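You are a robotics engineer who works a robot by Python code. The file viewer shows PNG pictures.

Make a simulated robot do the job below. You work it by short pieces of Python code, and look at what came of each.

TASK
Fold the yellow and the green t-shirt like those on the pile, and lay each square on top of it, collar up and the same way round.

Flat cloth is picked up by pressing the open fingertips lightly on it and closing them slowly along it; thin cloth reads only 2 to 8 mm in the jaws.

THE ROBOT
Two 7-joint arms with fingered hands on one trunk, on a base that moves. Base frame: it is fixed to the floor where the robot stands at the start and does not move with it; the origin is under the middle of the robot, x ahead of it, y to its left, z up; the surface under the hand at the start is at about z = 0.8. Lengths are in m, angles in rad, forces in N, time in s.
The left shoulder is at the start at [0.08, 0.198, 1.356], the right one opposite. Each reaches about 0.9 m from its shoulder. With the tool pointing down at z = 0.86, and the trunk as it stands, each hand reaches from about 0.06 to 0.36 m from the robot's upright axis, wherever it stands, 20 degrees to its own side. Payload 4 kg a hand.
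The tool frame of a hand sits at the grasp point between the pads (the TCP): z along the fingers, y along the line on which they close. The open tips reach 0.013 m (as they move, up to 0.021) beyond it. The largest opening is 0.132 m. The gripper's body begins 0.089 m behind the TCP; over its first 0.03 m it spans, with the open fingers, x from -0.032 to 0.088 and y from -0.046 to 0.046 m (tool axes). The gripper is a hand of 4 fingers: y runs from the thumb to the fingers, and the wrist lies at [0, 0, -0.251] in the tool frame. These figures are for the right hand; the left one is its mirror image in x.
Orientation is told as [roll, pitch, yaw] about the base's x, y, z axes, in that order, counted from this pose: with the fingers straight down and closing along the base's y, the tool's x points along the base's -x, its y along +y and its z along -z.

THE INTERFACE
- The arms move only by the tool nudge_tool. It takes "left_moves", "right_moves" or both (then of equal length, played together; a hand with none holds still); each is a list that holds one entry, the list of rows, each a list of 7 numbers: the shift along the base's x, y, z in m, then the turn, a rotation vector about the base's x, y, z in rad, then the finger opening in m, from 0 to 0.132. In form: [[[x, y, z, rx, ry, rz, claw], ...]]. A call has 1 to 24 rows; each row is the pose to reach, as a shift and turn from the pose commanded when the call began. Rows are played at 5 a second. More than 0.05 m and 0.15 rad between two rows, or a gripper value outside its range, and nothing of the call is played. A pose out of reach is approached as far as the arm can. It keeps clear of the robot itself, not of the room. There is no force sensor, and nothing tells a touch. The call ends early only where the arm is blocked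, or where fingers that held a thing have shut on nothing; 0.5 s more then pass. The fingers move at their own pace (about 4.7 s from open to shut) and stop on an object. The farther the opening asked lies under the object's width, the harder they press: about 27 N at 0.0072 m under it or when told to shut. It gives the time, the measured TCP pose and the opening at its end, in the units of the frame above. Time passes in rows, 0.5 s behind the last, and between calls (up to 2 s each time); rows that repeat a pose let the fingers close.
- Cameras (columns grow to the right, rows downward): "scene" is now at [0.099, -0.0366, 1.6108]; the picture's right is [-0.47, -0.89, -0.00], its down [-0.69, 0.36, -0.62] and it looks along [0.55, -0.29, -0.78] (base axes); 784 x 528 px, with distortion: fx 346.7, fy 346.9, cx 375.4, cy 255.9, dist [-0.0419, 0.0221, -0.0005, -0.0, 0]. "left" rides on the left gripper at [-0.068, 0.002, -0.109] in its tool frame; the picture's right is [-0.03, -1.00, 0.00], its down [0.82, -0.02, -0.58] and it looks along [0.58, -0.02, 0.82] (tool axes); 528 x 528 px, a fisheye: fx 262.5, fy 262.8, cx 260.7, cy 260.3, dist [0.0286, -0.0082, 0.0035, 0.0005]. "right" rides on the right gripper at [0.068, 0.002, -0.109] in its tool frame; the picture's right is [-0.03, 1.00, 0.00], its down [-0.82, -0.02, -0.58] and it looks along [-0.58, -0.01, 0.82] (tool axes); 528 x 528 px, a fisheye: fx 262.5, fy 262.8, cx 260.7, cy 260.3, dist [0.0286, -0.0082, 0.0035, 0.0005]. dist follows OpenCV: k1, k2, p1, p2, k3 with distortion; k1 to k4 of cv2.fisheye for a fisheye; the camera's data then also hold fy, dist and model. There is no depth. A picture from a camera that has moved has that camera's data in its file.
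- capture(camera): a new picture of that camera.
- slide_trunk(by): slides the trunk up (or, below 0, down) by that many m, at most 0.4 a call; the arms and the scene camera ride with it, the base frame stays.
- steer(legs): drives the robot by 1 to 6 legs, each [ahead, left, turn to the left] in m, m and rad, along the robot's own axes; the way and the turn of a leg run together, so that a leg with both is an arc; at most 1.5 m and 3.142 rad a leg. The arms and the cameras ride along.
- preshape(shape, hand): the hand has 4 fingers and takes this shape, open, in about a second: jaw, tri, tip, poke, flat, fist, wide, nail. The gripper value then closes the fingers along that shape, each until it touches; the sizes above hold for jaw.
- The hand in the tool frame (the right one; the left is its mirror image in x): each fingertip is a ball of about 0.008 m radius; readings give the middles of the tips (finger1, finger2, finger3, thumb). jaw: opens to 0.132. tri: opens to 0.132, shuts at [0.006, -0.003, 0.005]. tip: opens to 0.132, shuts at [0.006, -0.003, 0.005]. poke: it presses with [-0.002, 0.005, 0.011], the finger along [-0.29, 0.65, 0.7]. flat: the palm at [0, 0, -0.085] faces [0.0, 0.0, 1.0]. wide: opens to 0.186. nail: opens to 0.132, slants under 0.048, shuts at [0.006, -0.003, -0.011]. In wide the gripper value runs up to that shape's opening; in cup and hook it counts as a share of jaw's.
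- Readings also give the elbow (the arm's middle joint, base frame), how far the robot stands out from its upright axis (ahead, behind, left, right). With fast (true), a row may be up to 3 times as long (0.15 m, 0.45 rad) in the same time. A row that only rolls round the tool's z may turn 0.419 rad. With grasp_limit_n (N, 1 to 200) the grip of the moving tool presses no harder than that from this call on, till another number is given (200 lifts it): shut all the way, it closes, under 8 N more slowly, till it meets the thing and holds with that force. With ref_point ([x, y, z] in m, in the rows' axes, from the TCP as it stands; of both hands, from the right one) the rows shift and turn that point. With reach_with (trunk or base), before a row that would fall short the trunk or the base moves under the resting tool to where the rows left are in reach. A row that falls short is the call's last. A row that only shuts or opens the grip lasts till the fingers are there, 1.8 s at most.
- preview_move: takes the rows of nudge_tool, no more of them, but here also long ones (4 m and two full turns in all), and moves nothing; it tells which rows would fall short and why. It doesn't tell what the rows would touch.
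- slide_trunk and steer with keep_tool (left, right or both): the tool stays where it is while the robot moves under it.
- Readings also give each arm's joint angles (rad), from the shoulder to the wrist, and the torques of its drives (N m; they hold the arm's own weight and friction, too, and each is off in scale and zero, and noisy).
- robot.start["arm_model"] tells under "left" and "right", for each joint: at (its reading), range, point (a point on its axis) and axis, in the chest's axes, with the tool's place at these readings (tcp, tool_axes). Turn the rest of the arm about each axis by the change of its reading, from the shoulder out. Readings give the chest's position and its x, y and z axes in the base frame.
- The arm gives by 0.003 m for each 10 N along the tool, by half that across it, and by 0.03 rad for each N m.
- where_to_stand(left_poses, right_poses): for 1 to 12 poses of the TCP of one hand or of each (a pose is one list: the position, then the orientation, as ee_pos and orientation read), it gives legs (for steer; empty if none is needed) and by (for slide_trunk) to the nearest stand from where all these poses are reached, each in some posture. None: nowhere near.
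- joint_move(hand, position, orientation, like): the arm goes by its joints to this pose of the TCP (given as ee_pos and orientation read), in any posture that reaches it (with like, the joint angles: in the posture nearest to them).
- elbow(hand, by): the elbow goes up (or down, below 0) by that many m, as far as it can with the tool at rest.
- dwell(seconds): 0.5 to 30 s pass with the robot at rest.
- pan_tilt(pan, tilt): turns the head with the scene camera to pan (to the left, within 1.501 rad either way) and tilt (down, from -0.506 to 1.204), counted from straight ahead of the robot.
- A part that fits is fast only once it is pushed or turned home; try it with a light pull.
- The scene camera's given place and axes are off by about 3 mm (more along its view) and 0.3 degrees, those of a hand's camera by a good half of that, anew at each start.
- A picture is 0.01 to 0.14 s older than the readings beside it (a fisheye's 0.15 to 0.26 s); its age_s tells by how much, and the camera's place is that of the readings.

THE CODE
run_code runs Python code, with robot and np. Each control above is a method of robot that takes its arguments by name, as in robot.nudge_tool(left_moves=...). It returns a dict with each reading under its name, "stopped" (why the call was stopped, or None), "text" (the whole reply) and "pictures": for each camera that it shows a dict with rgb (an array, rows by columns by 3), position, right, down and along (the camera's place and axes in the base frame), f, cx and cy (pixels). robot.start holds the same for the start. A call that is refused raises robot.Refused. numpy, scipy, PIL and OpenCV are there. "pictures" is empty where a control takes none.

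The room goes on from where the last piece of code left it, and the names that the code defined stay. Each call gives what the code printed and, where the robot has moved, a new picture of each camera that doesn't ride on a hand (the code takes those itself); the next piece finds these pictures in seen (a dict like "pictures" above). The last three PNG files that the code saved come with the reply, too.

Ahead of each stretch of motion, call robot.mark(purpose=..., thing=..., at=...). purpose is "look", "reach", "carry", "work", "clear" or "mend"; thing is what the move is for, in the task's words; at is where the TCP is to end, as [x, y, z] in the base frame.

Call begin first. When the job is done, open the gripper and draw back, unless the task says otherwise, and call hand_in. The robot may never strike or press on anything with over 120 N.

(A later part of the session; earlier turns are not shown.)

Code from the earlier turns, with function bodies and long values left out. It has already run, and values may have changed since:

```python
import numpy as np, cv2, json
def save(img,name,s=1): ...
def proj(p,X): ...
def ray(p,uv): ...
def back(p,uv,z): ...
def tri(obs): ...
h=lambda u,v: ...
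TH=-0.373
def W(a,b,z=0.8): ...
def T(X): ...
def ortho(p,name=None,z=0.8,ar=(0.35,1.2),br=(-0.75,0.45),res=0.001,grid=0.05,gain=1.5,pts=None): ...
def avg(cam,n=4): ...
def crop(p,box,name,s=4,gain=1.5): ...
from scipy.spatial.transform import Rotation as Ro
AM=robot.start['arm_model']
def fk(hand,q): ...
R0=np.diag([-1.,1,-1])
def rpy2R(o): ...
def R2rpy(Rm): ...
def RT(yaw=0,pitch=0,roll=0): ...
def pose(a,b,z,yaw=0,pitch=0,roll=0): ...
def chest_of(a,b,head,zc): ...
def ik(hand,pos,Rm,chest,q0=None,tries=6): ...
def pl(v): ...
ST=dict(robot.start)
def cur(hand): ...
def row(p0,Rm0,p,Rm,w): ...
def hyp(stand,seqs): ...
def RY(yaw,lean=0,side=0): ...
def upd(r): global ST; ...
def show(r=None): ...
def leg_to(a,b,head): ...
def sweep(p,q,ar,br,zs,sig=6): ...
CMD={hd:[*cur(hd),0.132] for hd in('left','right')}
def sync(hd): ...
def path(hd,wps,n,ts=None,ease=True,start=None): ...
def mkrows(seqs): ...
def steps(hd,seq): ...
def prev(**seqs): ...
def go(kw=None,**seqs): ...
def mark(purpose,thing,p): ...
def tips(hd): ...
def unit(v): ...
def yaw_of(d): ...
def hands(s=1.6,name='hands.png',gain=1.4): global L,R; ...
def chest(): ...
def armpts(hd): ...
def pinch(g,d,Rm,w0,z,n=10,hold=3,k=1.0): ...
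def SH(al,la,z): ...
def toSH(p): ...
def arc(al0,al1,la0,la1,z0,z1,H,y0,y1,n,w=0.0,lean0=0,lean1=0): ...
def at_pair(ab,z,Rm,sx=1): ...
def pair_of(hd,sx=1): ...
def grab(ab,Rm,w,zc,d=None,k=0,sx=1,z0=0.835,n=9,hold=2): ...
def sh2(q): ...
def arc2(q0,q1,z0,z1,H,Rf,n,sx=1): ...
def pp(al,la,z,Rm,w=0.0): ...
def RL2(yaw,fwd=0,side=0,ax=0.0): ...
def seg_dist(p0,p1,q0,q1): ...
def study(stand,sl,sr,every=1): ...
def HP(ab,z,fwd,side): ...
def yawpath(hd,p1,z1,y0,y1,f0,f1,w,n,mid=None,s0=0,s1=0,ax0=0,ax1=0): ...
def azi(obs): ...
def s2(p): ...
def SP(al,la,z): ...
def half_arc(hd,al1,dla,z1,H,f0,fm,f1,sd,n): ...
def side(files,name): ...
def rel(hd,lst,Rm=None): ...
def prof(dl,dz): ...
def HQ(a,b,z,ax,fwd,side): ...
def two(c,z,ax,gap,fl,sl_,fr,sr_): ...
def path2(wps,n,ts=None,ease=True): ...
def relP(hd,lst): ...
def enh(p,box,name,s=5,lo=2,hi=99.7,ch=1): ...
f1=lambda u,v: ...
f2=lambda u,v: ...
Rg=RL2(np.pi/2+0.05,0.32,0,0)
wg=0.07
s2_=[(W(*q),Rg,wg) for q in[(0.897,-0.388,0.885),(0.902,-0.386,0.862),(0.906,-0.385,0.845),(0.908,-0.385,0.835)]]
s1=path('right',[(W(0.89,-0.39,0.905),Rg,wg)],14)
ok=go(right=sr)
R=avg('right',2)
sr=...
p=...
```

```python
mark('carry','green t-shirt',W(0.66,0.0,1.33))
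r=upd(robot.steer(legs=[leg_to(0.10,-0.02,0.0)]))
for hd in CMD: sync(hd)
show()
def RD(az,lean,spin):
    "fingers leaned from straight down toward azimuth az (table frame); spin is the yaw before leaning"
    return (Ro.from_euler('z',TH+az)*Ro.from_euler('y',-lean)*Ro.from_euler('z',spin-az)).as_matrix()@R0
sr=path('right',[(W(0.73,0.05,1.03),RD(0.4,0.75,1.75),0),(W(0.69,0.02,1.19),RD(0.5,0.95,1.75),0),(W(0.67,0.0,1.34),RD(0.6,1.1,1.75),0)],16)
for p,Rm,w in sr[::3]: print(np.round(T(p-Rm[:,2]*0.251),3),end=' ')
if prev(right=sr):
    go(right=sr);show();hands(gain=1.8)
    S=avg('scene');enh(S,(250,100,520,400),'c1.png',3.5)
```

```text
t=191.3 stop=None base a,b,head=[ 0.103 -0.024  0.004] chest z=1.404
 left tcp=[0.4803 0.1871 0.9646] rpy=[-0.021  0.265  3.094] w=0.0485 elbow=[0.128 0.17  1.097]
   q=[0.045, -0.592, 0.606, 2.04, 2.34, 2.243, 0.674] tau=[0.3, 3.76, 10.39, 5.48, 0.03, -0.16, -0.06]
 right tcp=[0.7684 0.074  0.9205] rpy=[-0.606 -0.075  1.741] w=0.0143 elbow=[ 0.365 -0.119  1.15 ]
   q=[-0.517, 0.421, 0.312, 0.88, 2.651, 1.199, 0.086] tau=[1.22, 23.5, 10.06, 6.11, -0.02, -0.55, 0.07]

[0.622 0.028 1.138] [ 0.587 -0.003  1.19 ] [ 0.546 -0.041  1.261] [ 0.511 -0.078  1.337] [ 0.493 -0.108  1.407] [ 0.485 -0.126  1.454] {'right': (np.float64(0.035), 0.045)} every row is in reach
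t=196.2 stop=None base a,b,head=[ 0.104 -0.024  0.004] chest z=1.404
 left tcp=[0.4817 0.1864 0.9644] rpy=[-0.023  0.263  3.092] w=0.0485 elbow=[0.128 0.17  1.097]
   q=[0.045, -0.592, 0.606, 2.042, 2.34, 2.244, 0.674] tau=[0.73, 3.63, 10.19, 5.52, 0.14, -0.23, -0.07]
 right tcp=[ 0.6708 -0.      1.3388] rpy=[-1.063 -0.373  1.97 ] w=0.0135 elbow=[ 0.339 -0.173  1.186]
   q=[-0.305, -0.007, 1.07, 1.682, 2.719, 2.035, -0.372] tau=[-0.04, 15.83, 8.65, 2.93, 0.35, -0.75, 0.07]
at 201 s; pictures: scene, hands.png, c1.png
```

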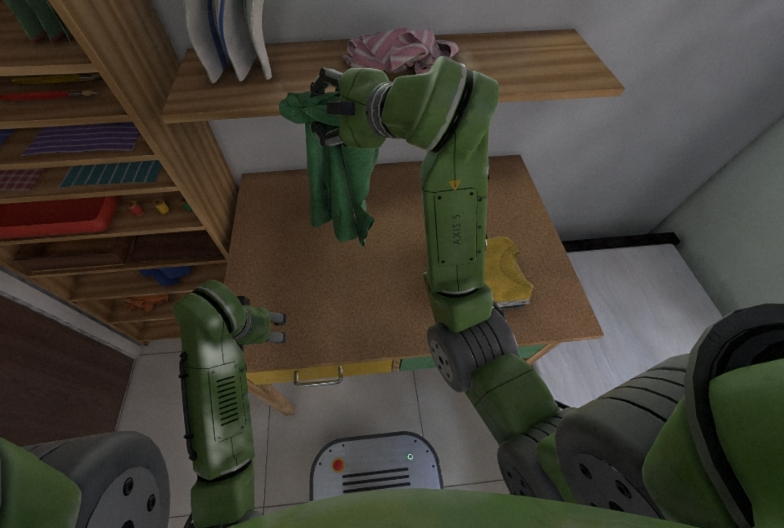

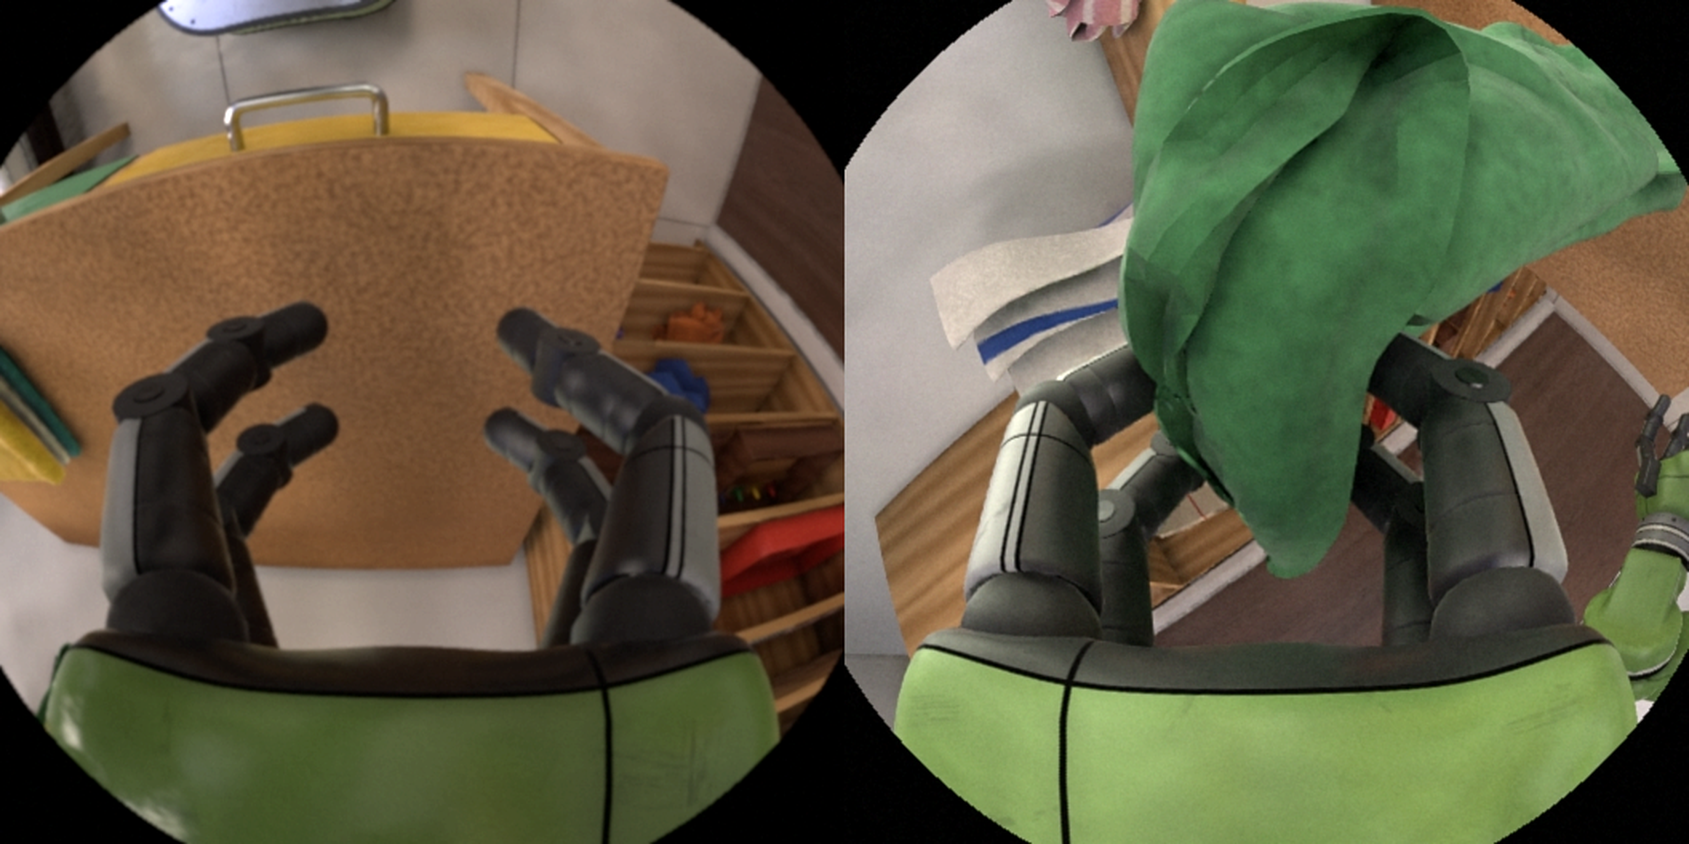

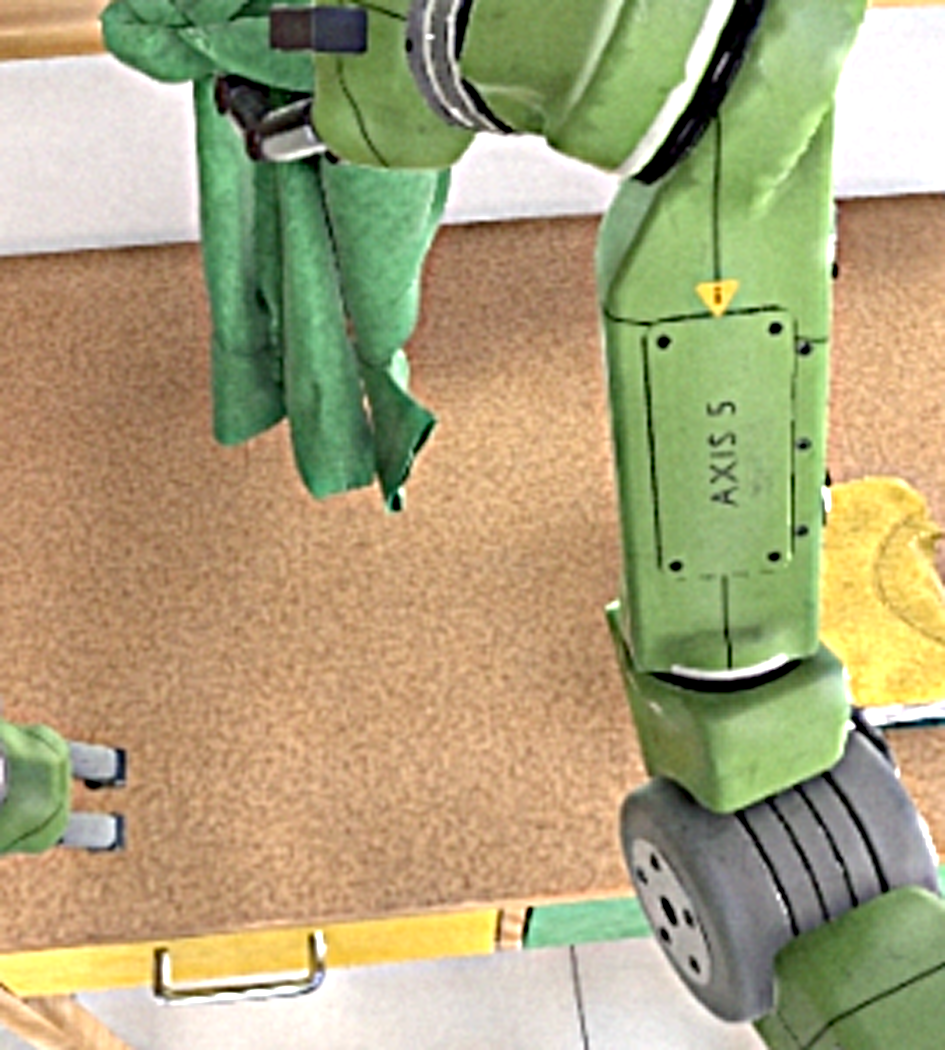

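```python
import inspect
show()
S=avg('scene',8)
save(np.clip(S['rgb'].astype(float)*1.4,0,255).astype(np.uint8),'scene.png',1.6)
enh(S,(260,60,440,280),'enh.png',5)
hands()
```

```text
t=196.2 stop=None base a,b,head=[ 0.104 -0.024  0.004] chest z=1.404
 left tcp=[0.4817 0.1864 0.9644] rpy=[-0.023  0.263  3.092] w=0.0485 elbow=[0.128 0.17  1.097]
   q=[0.045, -0.592, 0.606, 2.042, 2.34, 2.244, 0.674] tau=[0.73, 3.63, 10.19, 5.52, 0.14, -0.23, -0.07]
 right tcp=[ 0.6708 -0.      1.3388] rpy=[-1.063 -0.373  1.97 ] w=0.0135 elbow=[ 0.339 -0.173  1.186]
   q=[-0.305, -0.007, 1.07, 1.682, 2.719, 2.035, -0.372] tau=[-0.04, 15.83, 8.65, 2.93, 0.35, -0.75, 0.07]
at 202 s; pictures: scene.png, enh.png, hands.png
```

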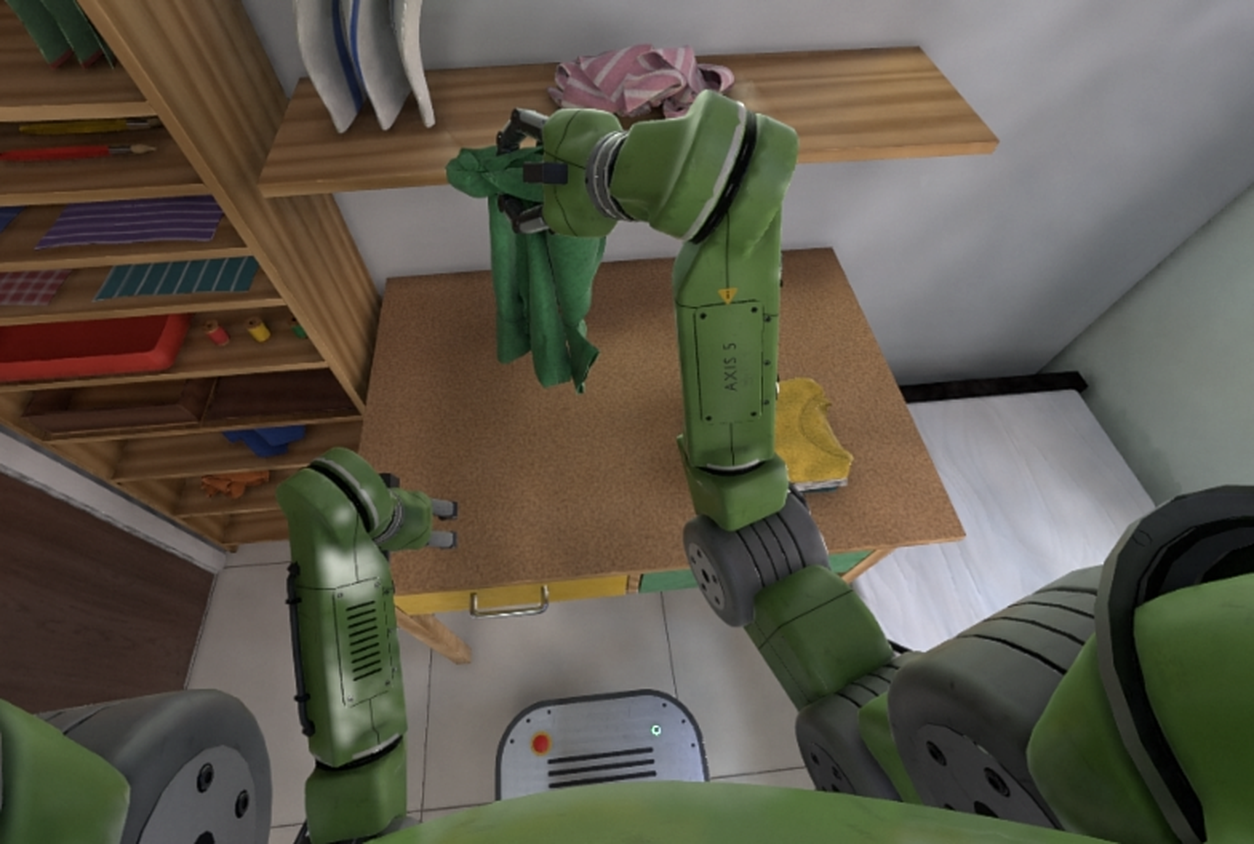

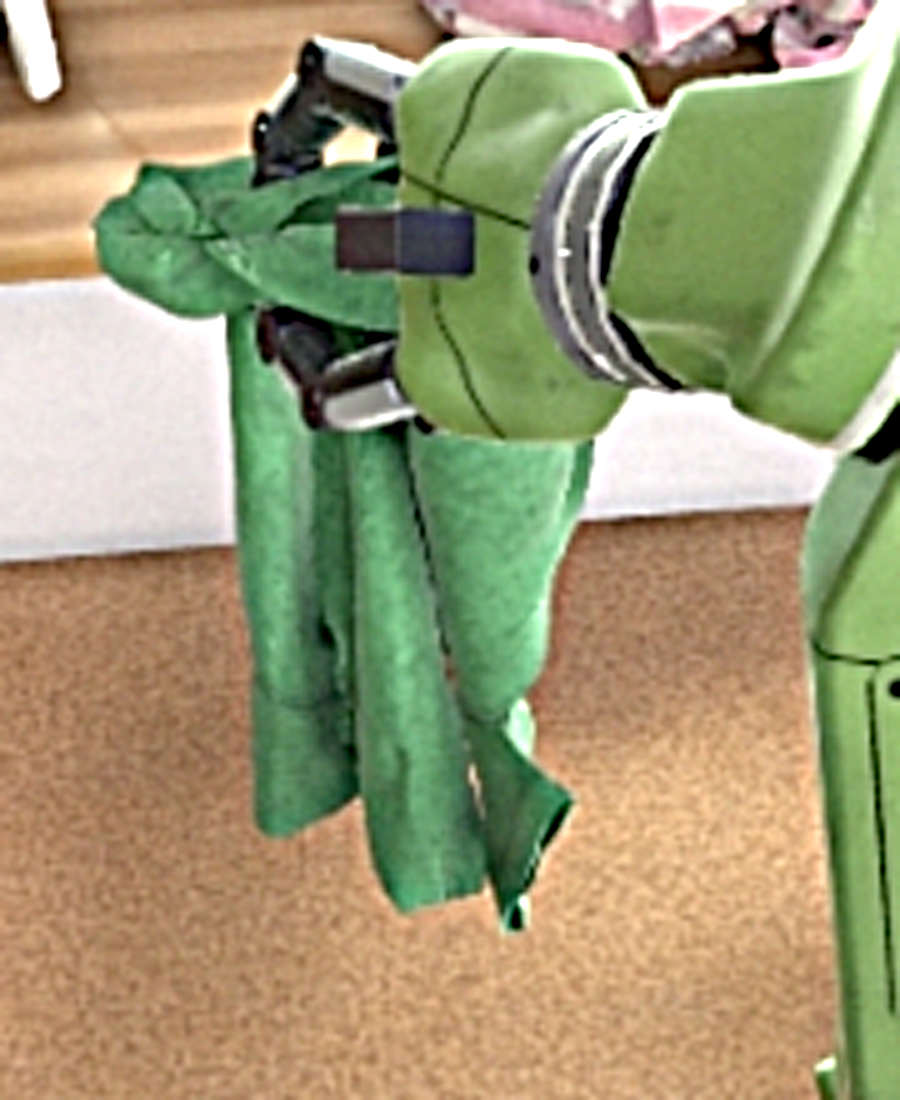

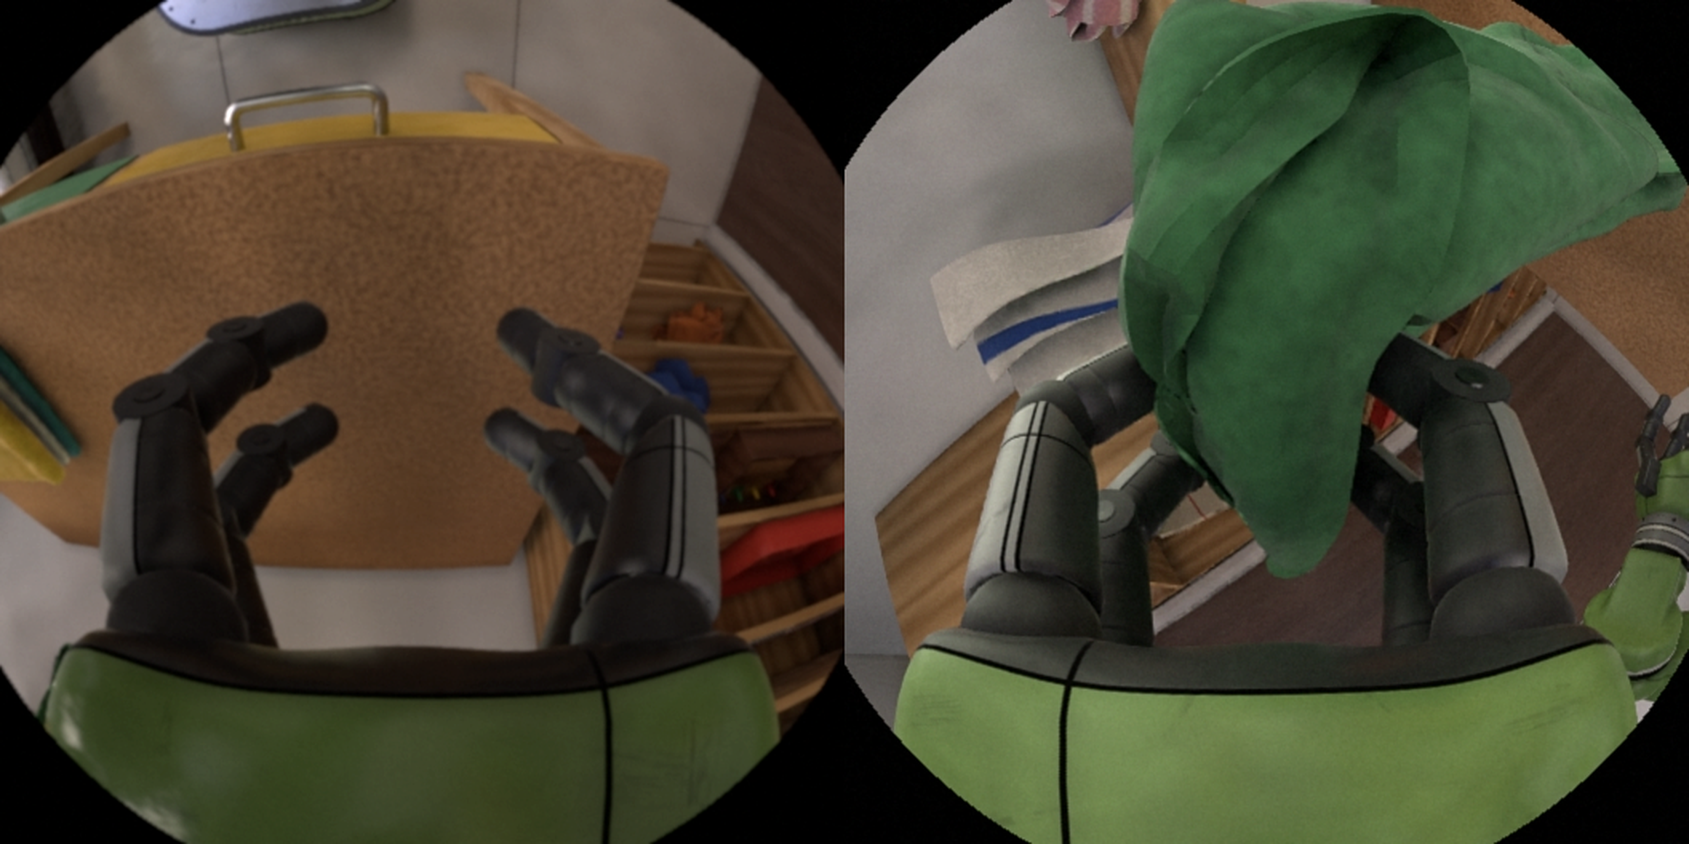

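```python
print(T(S['position']))
for uv in [(318,227),(345,240),(363,245),(374,220),(318,200),(358,204)]:
    d=ray(S,uv)[0]; o=T(S['position']); dd=T(d)
    print(uv,[np.round(o+dd*(a-o[0])/dd[0],3) for a in (0.62,0.67,0.72)])
sl=path('left',[(W(0.51,0.17,1.02),RD(-0.65,1.05,np.pi-0.65),0.08)],10)
prev(left=sl)
```

```text
[ 0.20533537 -0.03132773  1.6515    ]
(318, 227) [array([0.62 , 0.039, 1.12 ]), array([0.67 , 0.048, 1.056]), array([0.72 , 0.056, 0.992])]
(345, 240) [array([ 0.62 , -0.009,  1.07 ]), array([ 0.67 , -0.006,  1.   ]), array([ 0.72 , -0.004,  0.93 ])]
(363, 245) [array([ 0.62 , -0.045,  1.047]), array([ 0.67 , -0.047,  0.974]), array([ 0.72 , -0.049,  0.901])]
(374, 220) [array([ 0.62 , -0.069,  1.129]), array([ 0.67 , -0.074,  1.066]), array([ 0.72 , -0.078,  1.002])]
(318, 200) [array([0.62 , 0.029, 1.196]), array([0.67 , 0.036, 1.141]), array([0.72 , 0.043, 1.086])]
(358, 204) [array([ 0.62 , -0.04 ,  1.178]), array([ 0.67 , -0.041,  1.121]), array([ 0.72 , -0.043,  1.064])]
{'left': (np.float64(0.008), 0.126)} left hand would fall short: row 5, 6, 7, 8, 9, 10 (row 5: joint 5 at its end (1 is at the shoulder); short by 0.006 m and 0.087 rad; another posture of the arm reaches the last pose; with reach_with the robot looks for a place from which the rows are in reach)
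at 202 s; pictures: scene
```

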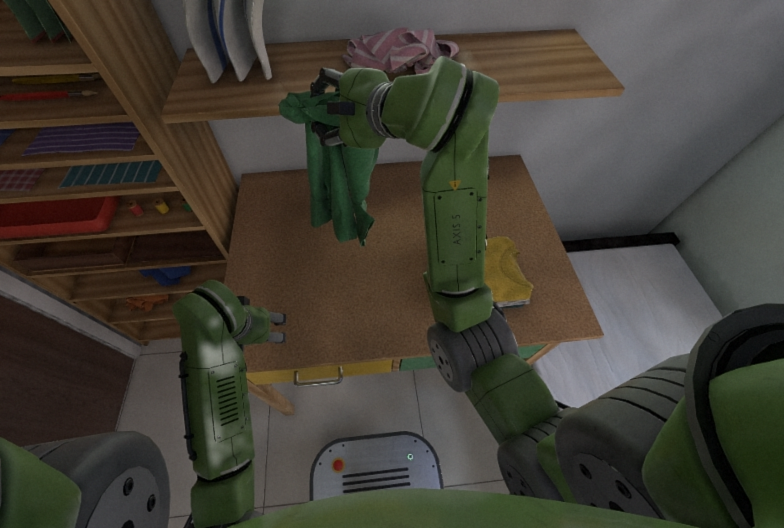

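```python
print(AM['left']['range'])
for pos in [(0.52,0.20,1.0),(0.58,0.22,1.0),(0.52,0.14,1.02)]:
  for az,lean,sp in [(-0.3,1.0,np.pi-0.3),(0,1.0,np.pi),(-0.65,0.8,np.pi-0.65),(-0.65,1.05,np.pi-1.4),(-0.65,1.05,np.pi+0.2),(-0.3,1.2,np.pi-0.3)]:
    sl=path('left',[(W(*pos),RD(az,lean,sp),0.08)],12)
    t=robot.preview_move(**mkrows({'left':sl}))['text']
    print(pos,az,lean,round(sp,2),t[:140].replace('\n',' '))
```

```text
[[-1.8675, 1.8675], [-1.15192, 2.16421], [-0.45379, 1.65806], [0.03491, 2.56563], [-2.86234, 2.86234], [-2.86234, 2.86234], [-3.00197, 3.00197]]
(0.52, 0.2, 1.0) -0.3 1.0 2.84 left hand would fall short: row 7, 8, 9, 10, 11, 12 (row 7: joint 4, 5 at its end (1 is at the shoulder); short by 0.005 m and 0.087 rad; th
(0.52, 0.2, 1.0) 0 1.0 3.14 left hand would fall short: row 8, 9, 10, 11, 12 (row 8: the arm would meet the robot's body; short by 0.005 m and 0.07 rad; the last pose i
(0.52, 0.2, 1.0) -0.65 0.8 2.49 left hand would fall short: row 8, 9, 10, 11, 12 (row 8: joint 4, 5 at its end (1 is at the shoulder); short by 0.005 m and 0.087 rad; anoth
(0.52, 0.2, 1.0) -0.65 1.05 1.74 left hand would fall short: row 6, 7, 8, 9, 10, 11, 12 (row 6: joint 4, 5 at its end (1 is at the shoulder); short by 0.005 m and 0.157 rad;
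(0.52, 0.2, 1.0) -0.65 1.05 3.34 left hand would fall short: row 6, 7, 8, 9, 10, 11, 12 (row 6: joint 5 at its end (1 is at the shoulder); short by 0.005 m and 0.087 rad; an
(0.52, 0.2, 1.0) -0.3 1.2 2.84 left hand would fall short: row 5, 6, 7, 8, 9, 10, 11, 12 (row 5: the arm would meet the robot's body; short by 0.006 m and 0.105 rad; the l
(0.58, 0.22, 1.0) -0.3 1.0 2.84 left hand would fall short: row 7, 8, 9, 10, 11, 12 (row 7: joint 5 at its end (1 is at the shoulder); short by 0.011 m and 0.07 rad; anothe
(0.58, 0.22, 1.0) 0 1.0 3.14 left hand would fall short: row 9, 10, 11, 12 (row 9: joint 4, 5 at its end (1 is at the shoulder); short by 0.009 m and 0.07 rad; the last 
(0.58, 0.22, 1.0) -0.65 0.8 2.49 left hand would fall short: row 8, 9, 10, 11, 12 (row 8: joint 5 at its end (1 is at the shoulder); short by 0.01 m and 0.087 rad; another p
(0.58, 0.22, 1.0) -0.65 1.05 1.74 left hand would fall short: row 6, 7, 8, 9, 10, 11, 12 (row 6: joint 4, 5 at its end (1 is at the shoulder); short by 0.007 m and 0.122 rad;
(0.58, 0.22, 1.0) -0.65 1.05 3.34 left hand would fall short: row 6, 7, 8, 9, 10, 11, 12 (row 6: joint 5 at its end (1 is at the shoulder); short by 0.009 m and 0.07 rad; ano
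(0.58, 0.22, 1.0) -0.3 1.2 2.84 left hand would fall short: row 6, 7, 8, 9, 10, 11, 12 (row 6: joint 5 at its end (1 is at the shoulder); short by 0.011 m and 0.105 rad; an
(0.52, 0.14, 1.02) -0.3 1.0 2.84 left hand would fall short: row 8, 9, 10, 11, 12 (row 8: joint 4, 5 at its end (1 is at the shoulder); short by 0.01 m and 0.105 rad; the la
(0.52, 0.14, 1.02) 0 1.0 3.14 every row is in reach left fingertips at the last pose, as now bent (base frame): [[0.519, -0.088, 1.002], [0.537, -0.095, 1.032], [0.561, -
(0.52, 0.14, 1.02) -0.65 0.8 2.49 left hand would fall short: row 8, 9, 10, 11, 12 (row 8: joint 4, 5 at its end (1 is at the shoulder); short by 0.004 m and 0.035 rad; anoth
(0.52, 0.14, 1.02) -0.65 1.05 1.74 left hand would fall short: row 6, 7, 8, 9, 10, 11, 12 (row 6: the arm would meet the robot's body; short by 0.008 m and 0.14 rad; another p
(0.52, 0.14, 1.02) -0.65 1.05 3.34 left hand would fall short: row 6, 7, 8, 9, 10, 11, 12 (row 6: joint 4, 5 at its end (1 is at the shoulder); short by 0.003 m and 0.052 rad;
(0.52, 0.14, 1.02) -0.3 1.2 2.84 left hand would fall short: row 6, 7, 8, 9, 10, 11, 12 (row 6: joint 4, 5 at its end (1 is at the shoulder); short by 0.003 m and 0.052 rad;
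at 202 s; pictures: scene
```

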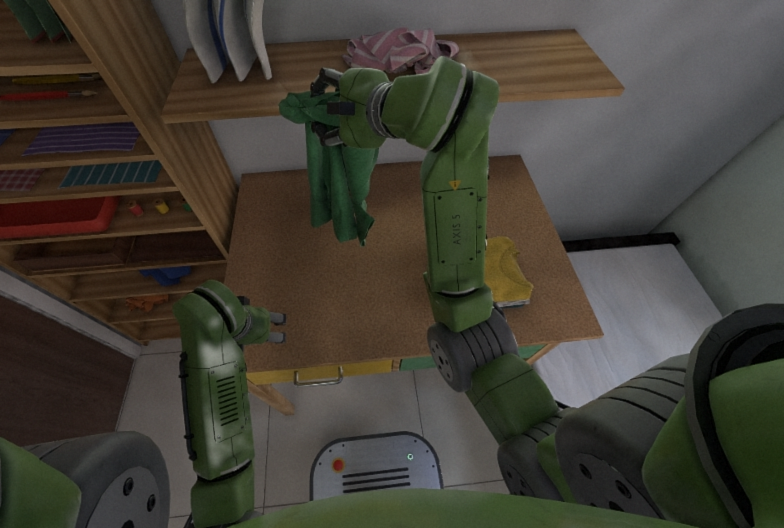

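```python
m=AM['left']
print(np.round(m['at'],2)); print(np.round(m['point'],3)); print(np.round(m['axis'],3)); print(m['tcp'],m['tool_axes'])
def axes(hand,q,ch):
    m=AM[hand]; Rm=np.eye(3); t=np.zeros(3); o=[]
    for i in range(7):
        p=np.array(m['point'][i]); ax=np.array(m['axis'][i]); ax/=np.linalg.norm(ax)
        o.append((T(ch[1]@(Rm@p+t)+ch[0]),T(ch[1]@Rm@ax)))
        Ri=Ro.from_rotvec(ax*(q[i]-m['at'][i])).as_matrix()
        t=Rm@(p-Ri@p)+t; Rm=Rm@Ri
    return o
def chest_now(): return np.array(ST['chest position']),Ro.from_euler('z',ST['robot x, y, heading'][2]).as_matrix()
for hd in('left','right'):
    for p_,a_ in axes(hd,ST[hd+'_joint angles'],chest_now()): print(hd,np.round(p_,3),np.round(a_,2))
print(np.round(axes('left',np.zeros(7),chest_now()),2))
```

```text
[-0.6  -0.51  1.56  0.95  2.02  2.67 -2.09]
[[ 0.078  0.199  0.1  ]
 [ 0.078  0.199  0.   ]
 [ 0.01   0.246 -0.146]
 [ 0.145  0.153 -0.199]
 [ 0.23   0.094 -0.191]
 [ 0.386 -0.013 -0.104]
 [ 0.386 -0.014 -0.174]]
[[-0.001  0.001  1.   ]
 [-0.568 -0.823  0.   ]
 [-0.568 -0.823  0.   ]
 [-0.568 -0.823  0.   ]
 [-0.748  0.516 -0.418]
 [-0.428  0.754  0.499]
 [-0.002  0.001  1.   ]]
[0.386, -0.0136, -0.3555] [[-1.0, 0.0004, -0.0016], [0.0004, 1.0, -0.0007], [0.0016, -0.0007, -1.0]]
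left [0.183 0.174 1.504] [-0.  0.  1.]
left [0.183 0.174 1.404] [ 0.05 -1.    0.  ]
left [0.09  0.169 1.264] [ 0.05 -1.    0.  ]
left [0.129 0.171 1.097] [ 0.05 -1.    0.  ]
left [0.231 0.176 1.111] [-0.88 -0.04 -0.47]
left [0.415 0.185 1.208] [-0.76  0.57  0.32]
left [0.433 0.186 1.14 ] [-0.26 -0.01  0.96]
right [ 0.185 -0.221  1.504] [ 0. -0. -1.]
right [ 0.185 -0.221  1.404] [ 0.3  -0.95  0.  ]
right [ 0.184 -0.222  1.236] [ 0.3  -0.95  0.  ]
right [ 0.341 -0.172  1.186] [ 0.3  -0.95  0.  ]
right [ 0.408 -0.15   1.262] [0.37 0.12 0.92]
right [ 0.484 -0.125  1.454] [0.26 0.91 0.32]
right [ 0.536 -0.09   1.422] [ 0.74  0.5  -0.45]
[[[ 0.18  0.17  1.5 ]
  [-0.    0.    1.  ]]

 [[ 0.18  0.17  1.4 ]
  [ 0.   -1.    0.  ]]

 [[ 0.18  0.17  1.24]
  [ 0.   -1.    0.  ]]

 [[ 0.22  0.17  1.07]
  [ 0.   -1.    0.  ]]

 [[ 0.18  0.17  0.97]
  [-0.    0.    1.  ]]

 [[ 0.18  0.17  0.76]
  [ 0.   -0.87  0.5 ]]

 [[ 0.18  0.17  0.69]
  [-0.    0.    1.  ]]]
at 202 s; pictures: none, as the robot has not moved
```

```python
ok=None
for pos,az,lean in [((0.55,0.12,1.01),0.0,1.0),((0.54,0.13,1.02),0.05,1.0),((0.52,0.14,1.02),0,1.0)]:
    sl=path('left',[(W(*pos),RD(az,lean,np.pi+az),0.08)],9)
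    if prev(left=sl): ok=sl; break
if ok is not None and steps('left',ok)[1]<0.15:
    mark('reach','green t-shirt',ok[-1][0]); go(left=ok); show()
    L=avg('left',6); save(np.clip(np.rot90(L['rgb'],2).astype(float)*1.5,0,255).astype(np.uint8),'left.png',2)
```

```text
{'left': (np.float64(0.015), 0.105)} every row is in reach
t=204.6 stop=None base a,b,head=[ 0.104 -0.024  0.004] chest z=1.404
 left tcp=[0.5507 0.1195 1.0096] rpy=[-0.005  1.     3.138] w=0.0798 elbow=[0.051 0.219 1.102]
   q=[-0.339, -0.639, 0.192, 2.278, 2.496, 1.04, 1.712] tau=[0.89, 1.1, 8.11, 6.56, -0.14, -0.94, -0.06]
 right tcp=[6.7110e-01 2.0000e-04 1.3385e+00] rpy=[-1.063 -0.373  1.97 ] w=0.0134 elbow=[ 0.339 -0.173  1.186]
   q=[-0.305, -0.005, 1.068, 1.681, 2.721, 2.033, -0.37] tau=[0.55, 15.88, 8.74, 2.66, 0.31, -0.62, 0.06]
at 206 s; pictures: scene, left.png
```

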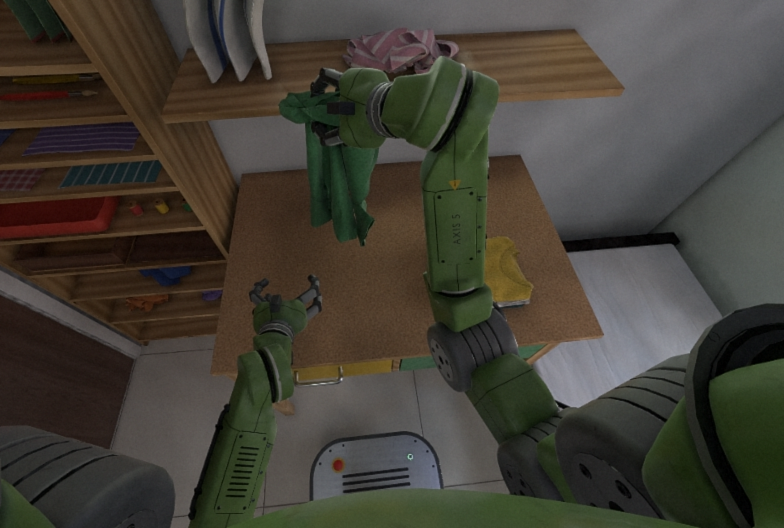

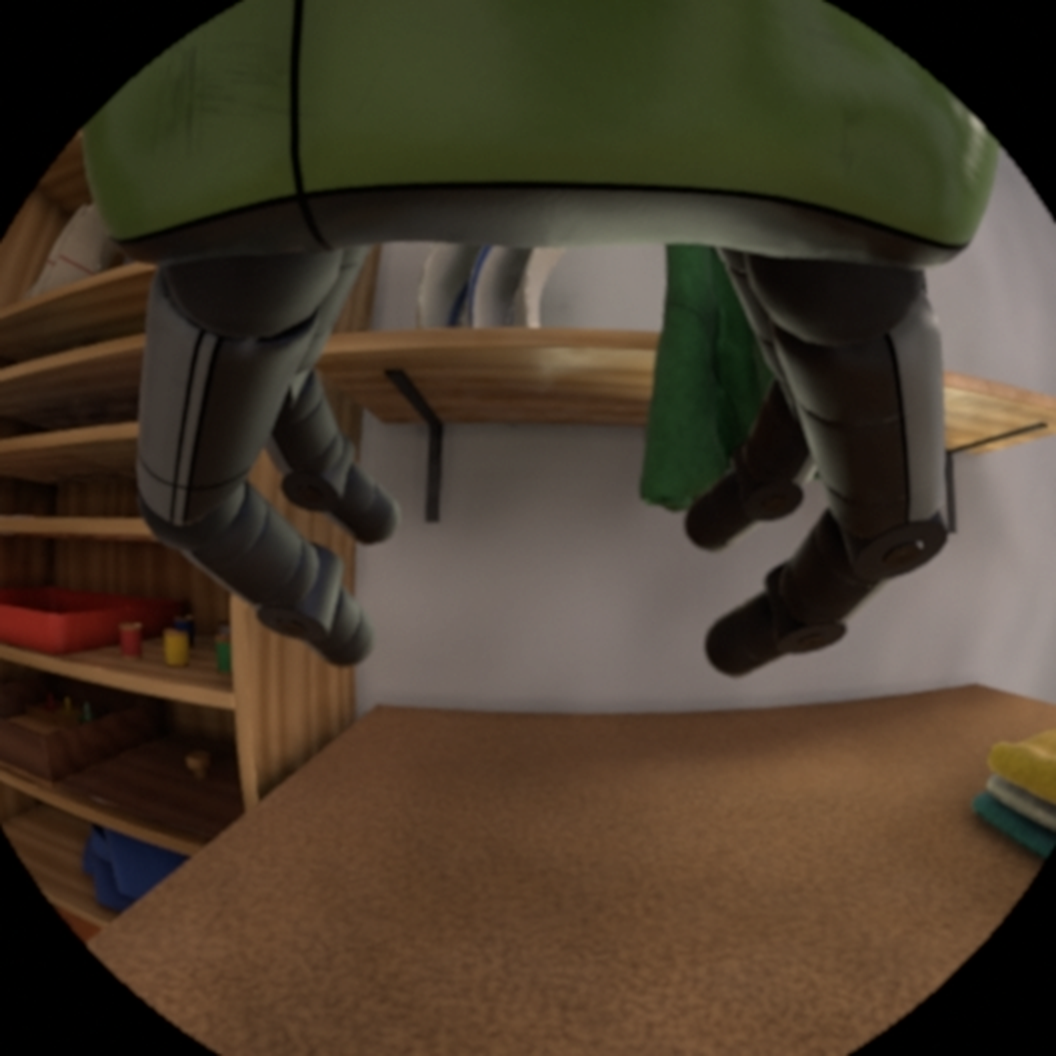

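```python
S=avg('scene',16); L=avg('left',12); R=avg('right',6)
X,e=tri([(S,(316,227)),(L,(194,274))]); print(T(X),e)
Lr=dict(L); Lr['rgb']=np.ascontiguousarray(np.rot90(L['rgb'],2))
enh(Lr,(300,110,430,280),'l.png',6)
enh(S,(275,110,405,280),'s.png',6)
side(['l.png','s.png'],'ls.png')
enh(R,(140,0,528,400),'r.png',3)
```

```text
[0.68303598 0.05414979 1.0396233 ] [array([0.1, 0. ]), array([0.2, 0. ])]
at 206 s; pictures: ls.png, r.png
```

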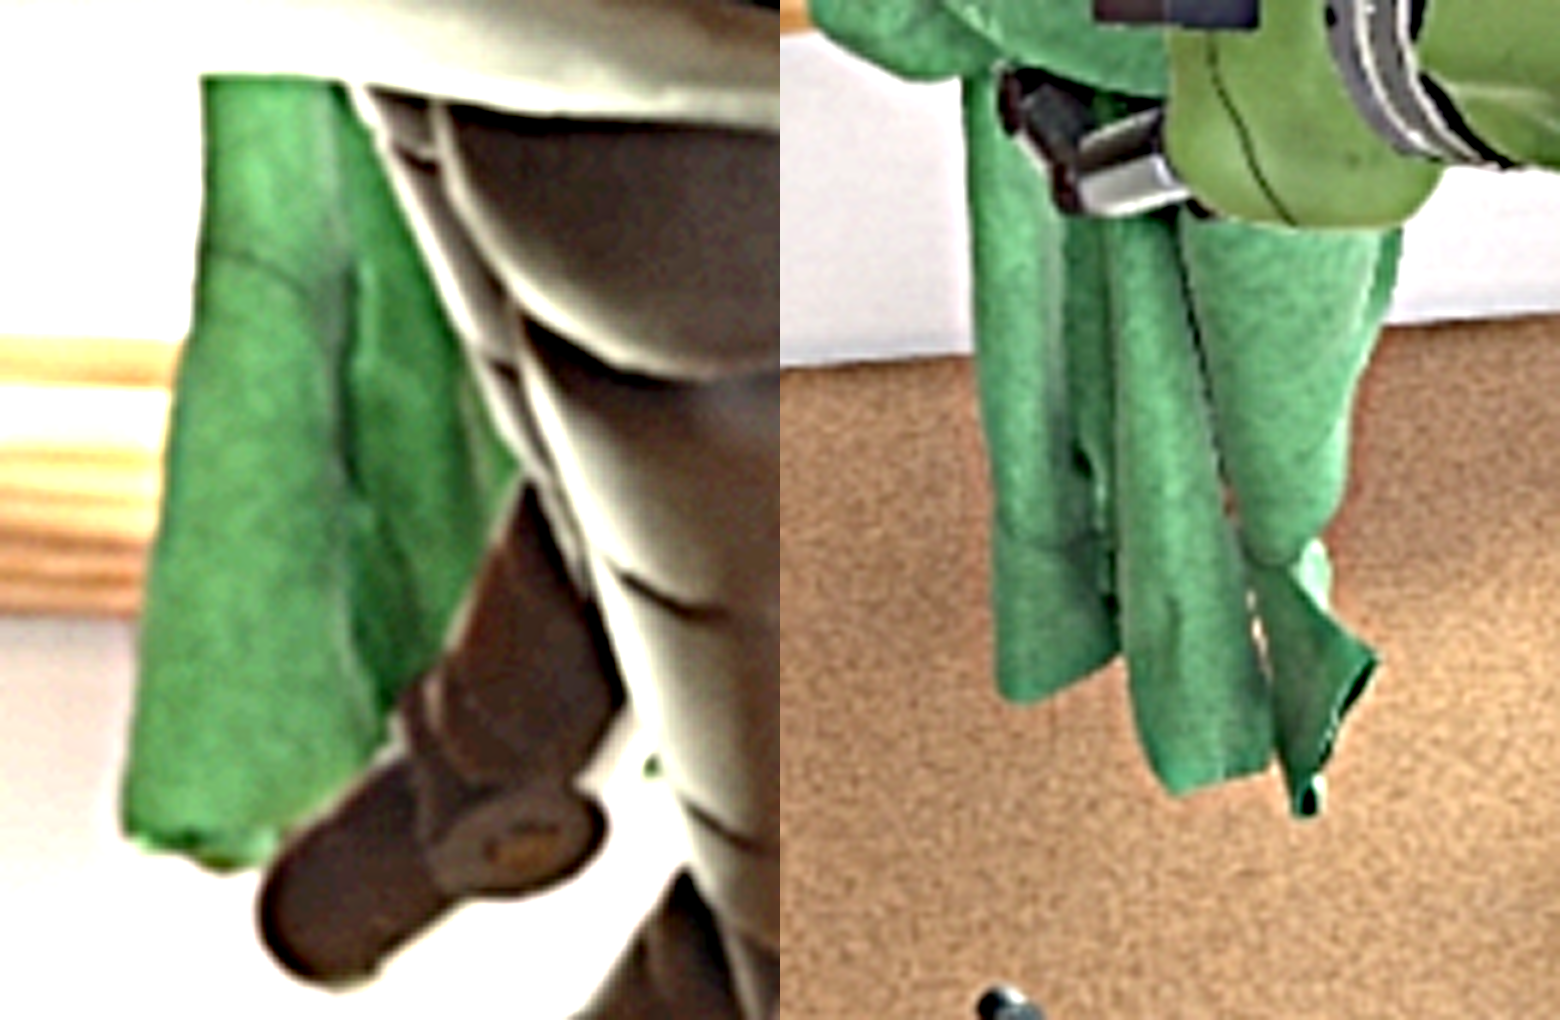

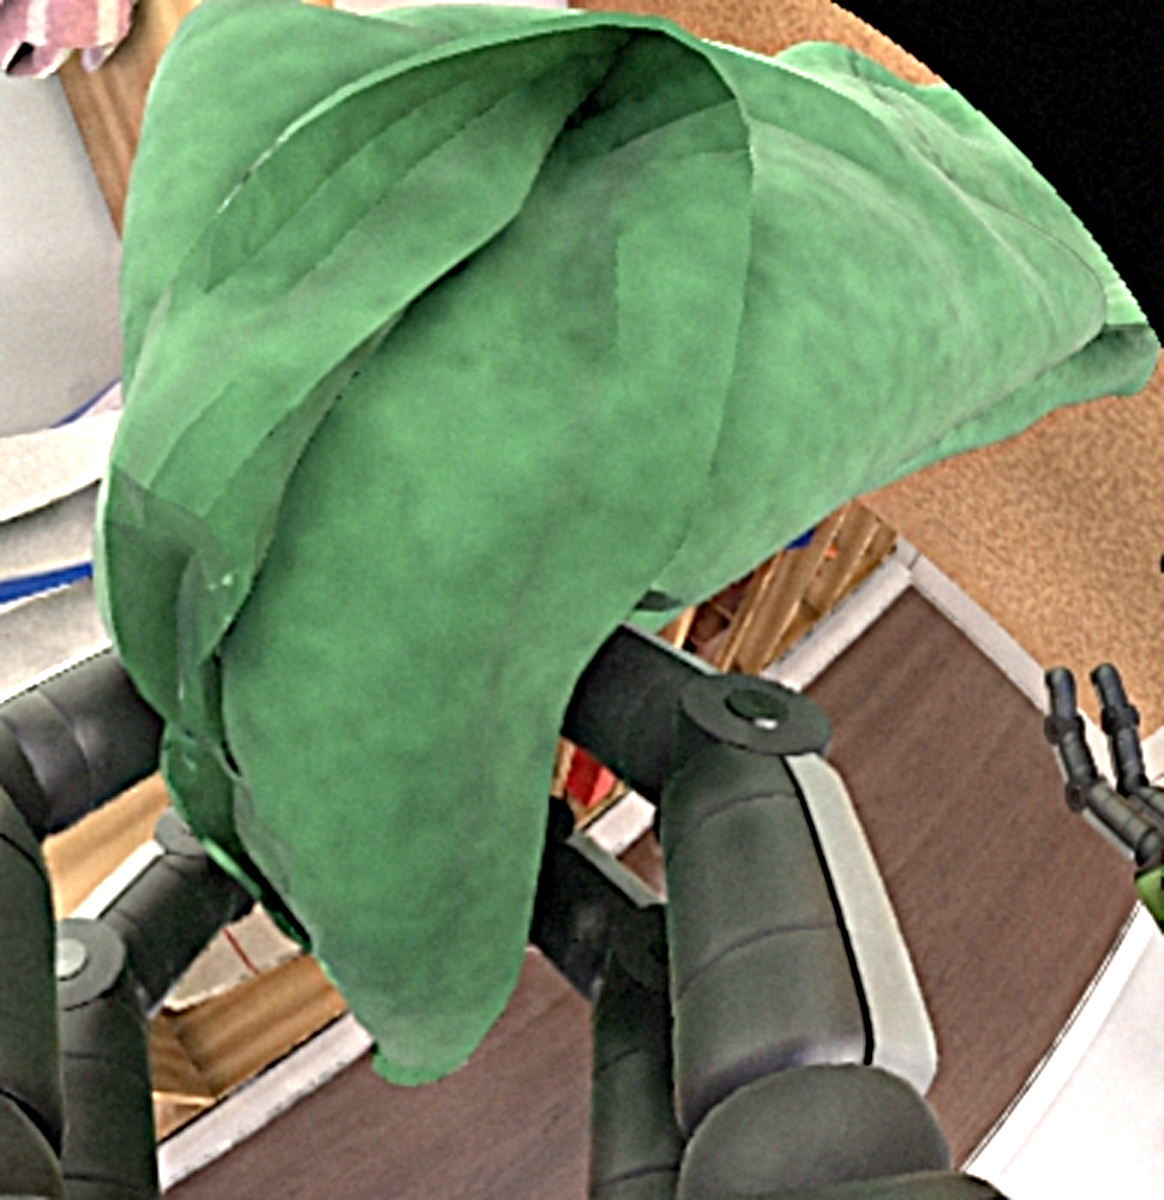

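```python
X,e=tri([(S,(275+(1040-780)/6,110+543/6)),(L,(527-(300+265/6),527-(110+268/6)))]); print('seam',T(X),e)
sl=path('left',[(W(0.595,0.05,1.12),RD(0,1.05,np.pi),0.095)],7)
if prev(left=sl):
    mark('reach','green t-shirt',sl[-1][0]); go(left=sl); show()
    L=avg('left',10); Lr=dict(L); Lr['rgb']=np.ascontiguousarray(np.rot90(L['rgb'],2))
    enh(Lr,(130,110,430,450),'l.png',3.5)
```

```text
seam [0.66902627 0.03856564 1.14198171] [array([-1.7, -0.4]), array([-3.1, -0.8])]
{'left': (np.float64(0.025), 0.009)} every row is in reach
t=207.6 stop=None base a,b,head=[ 0.104 -0.024  0.004] chest z=1.404
 left tcp=[0.5956 0.0498 1.12  ] rpy=[2.000e-03 1.044e+00 3.146e+00] w=0.0936 elbow=[0.157 0.189 1.084]
   q=[-0.572, -0.426, 0.44, 2.234, 2.173, 1.569, 1.56] tau=[0.21, 5.42, 10.04, 5.29, -0.35, -0.83, -0.07]
 right tcp=[ 6.7100e-01 -3.0000e-04  1.3385e+00] rpy=[-1.063 -0.373  1.97 ] w=0.0134 elbow=[ 0.339 -0.173  1.186]
   q=[-0.307, -0.007, 1.068, 1.684, 2.719, 2.035, -0.37] tau=[0.52, 15.65, 8.7, 3.03, 0.33, -0.62, -0.01]
at 210 s; pictures: scene, l.png
```

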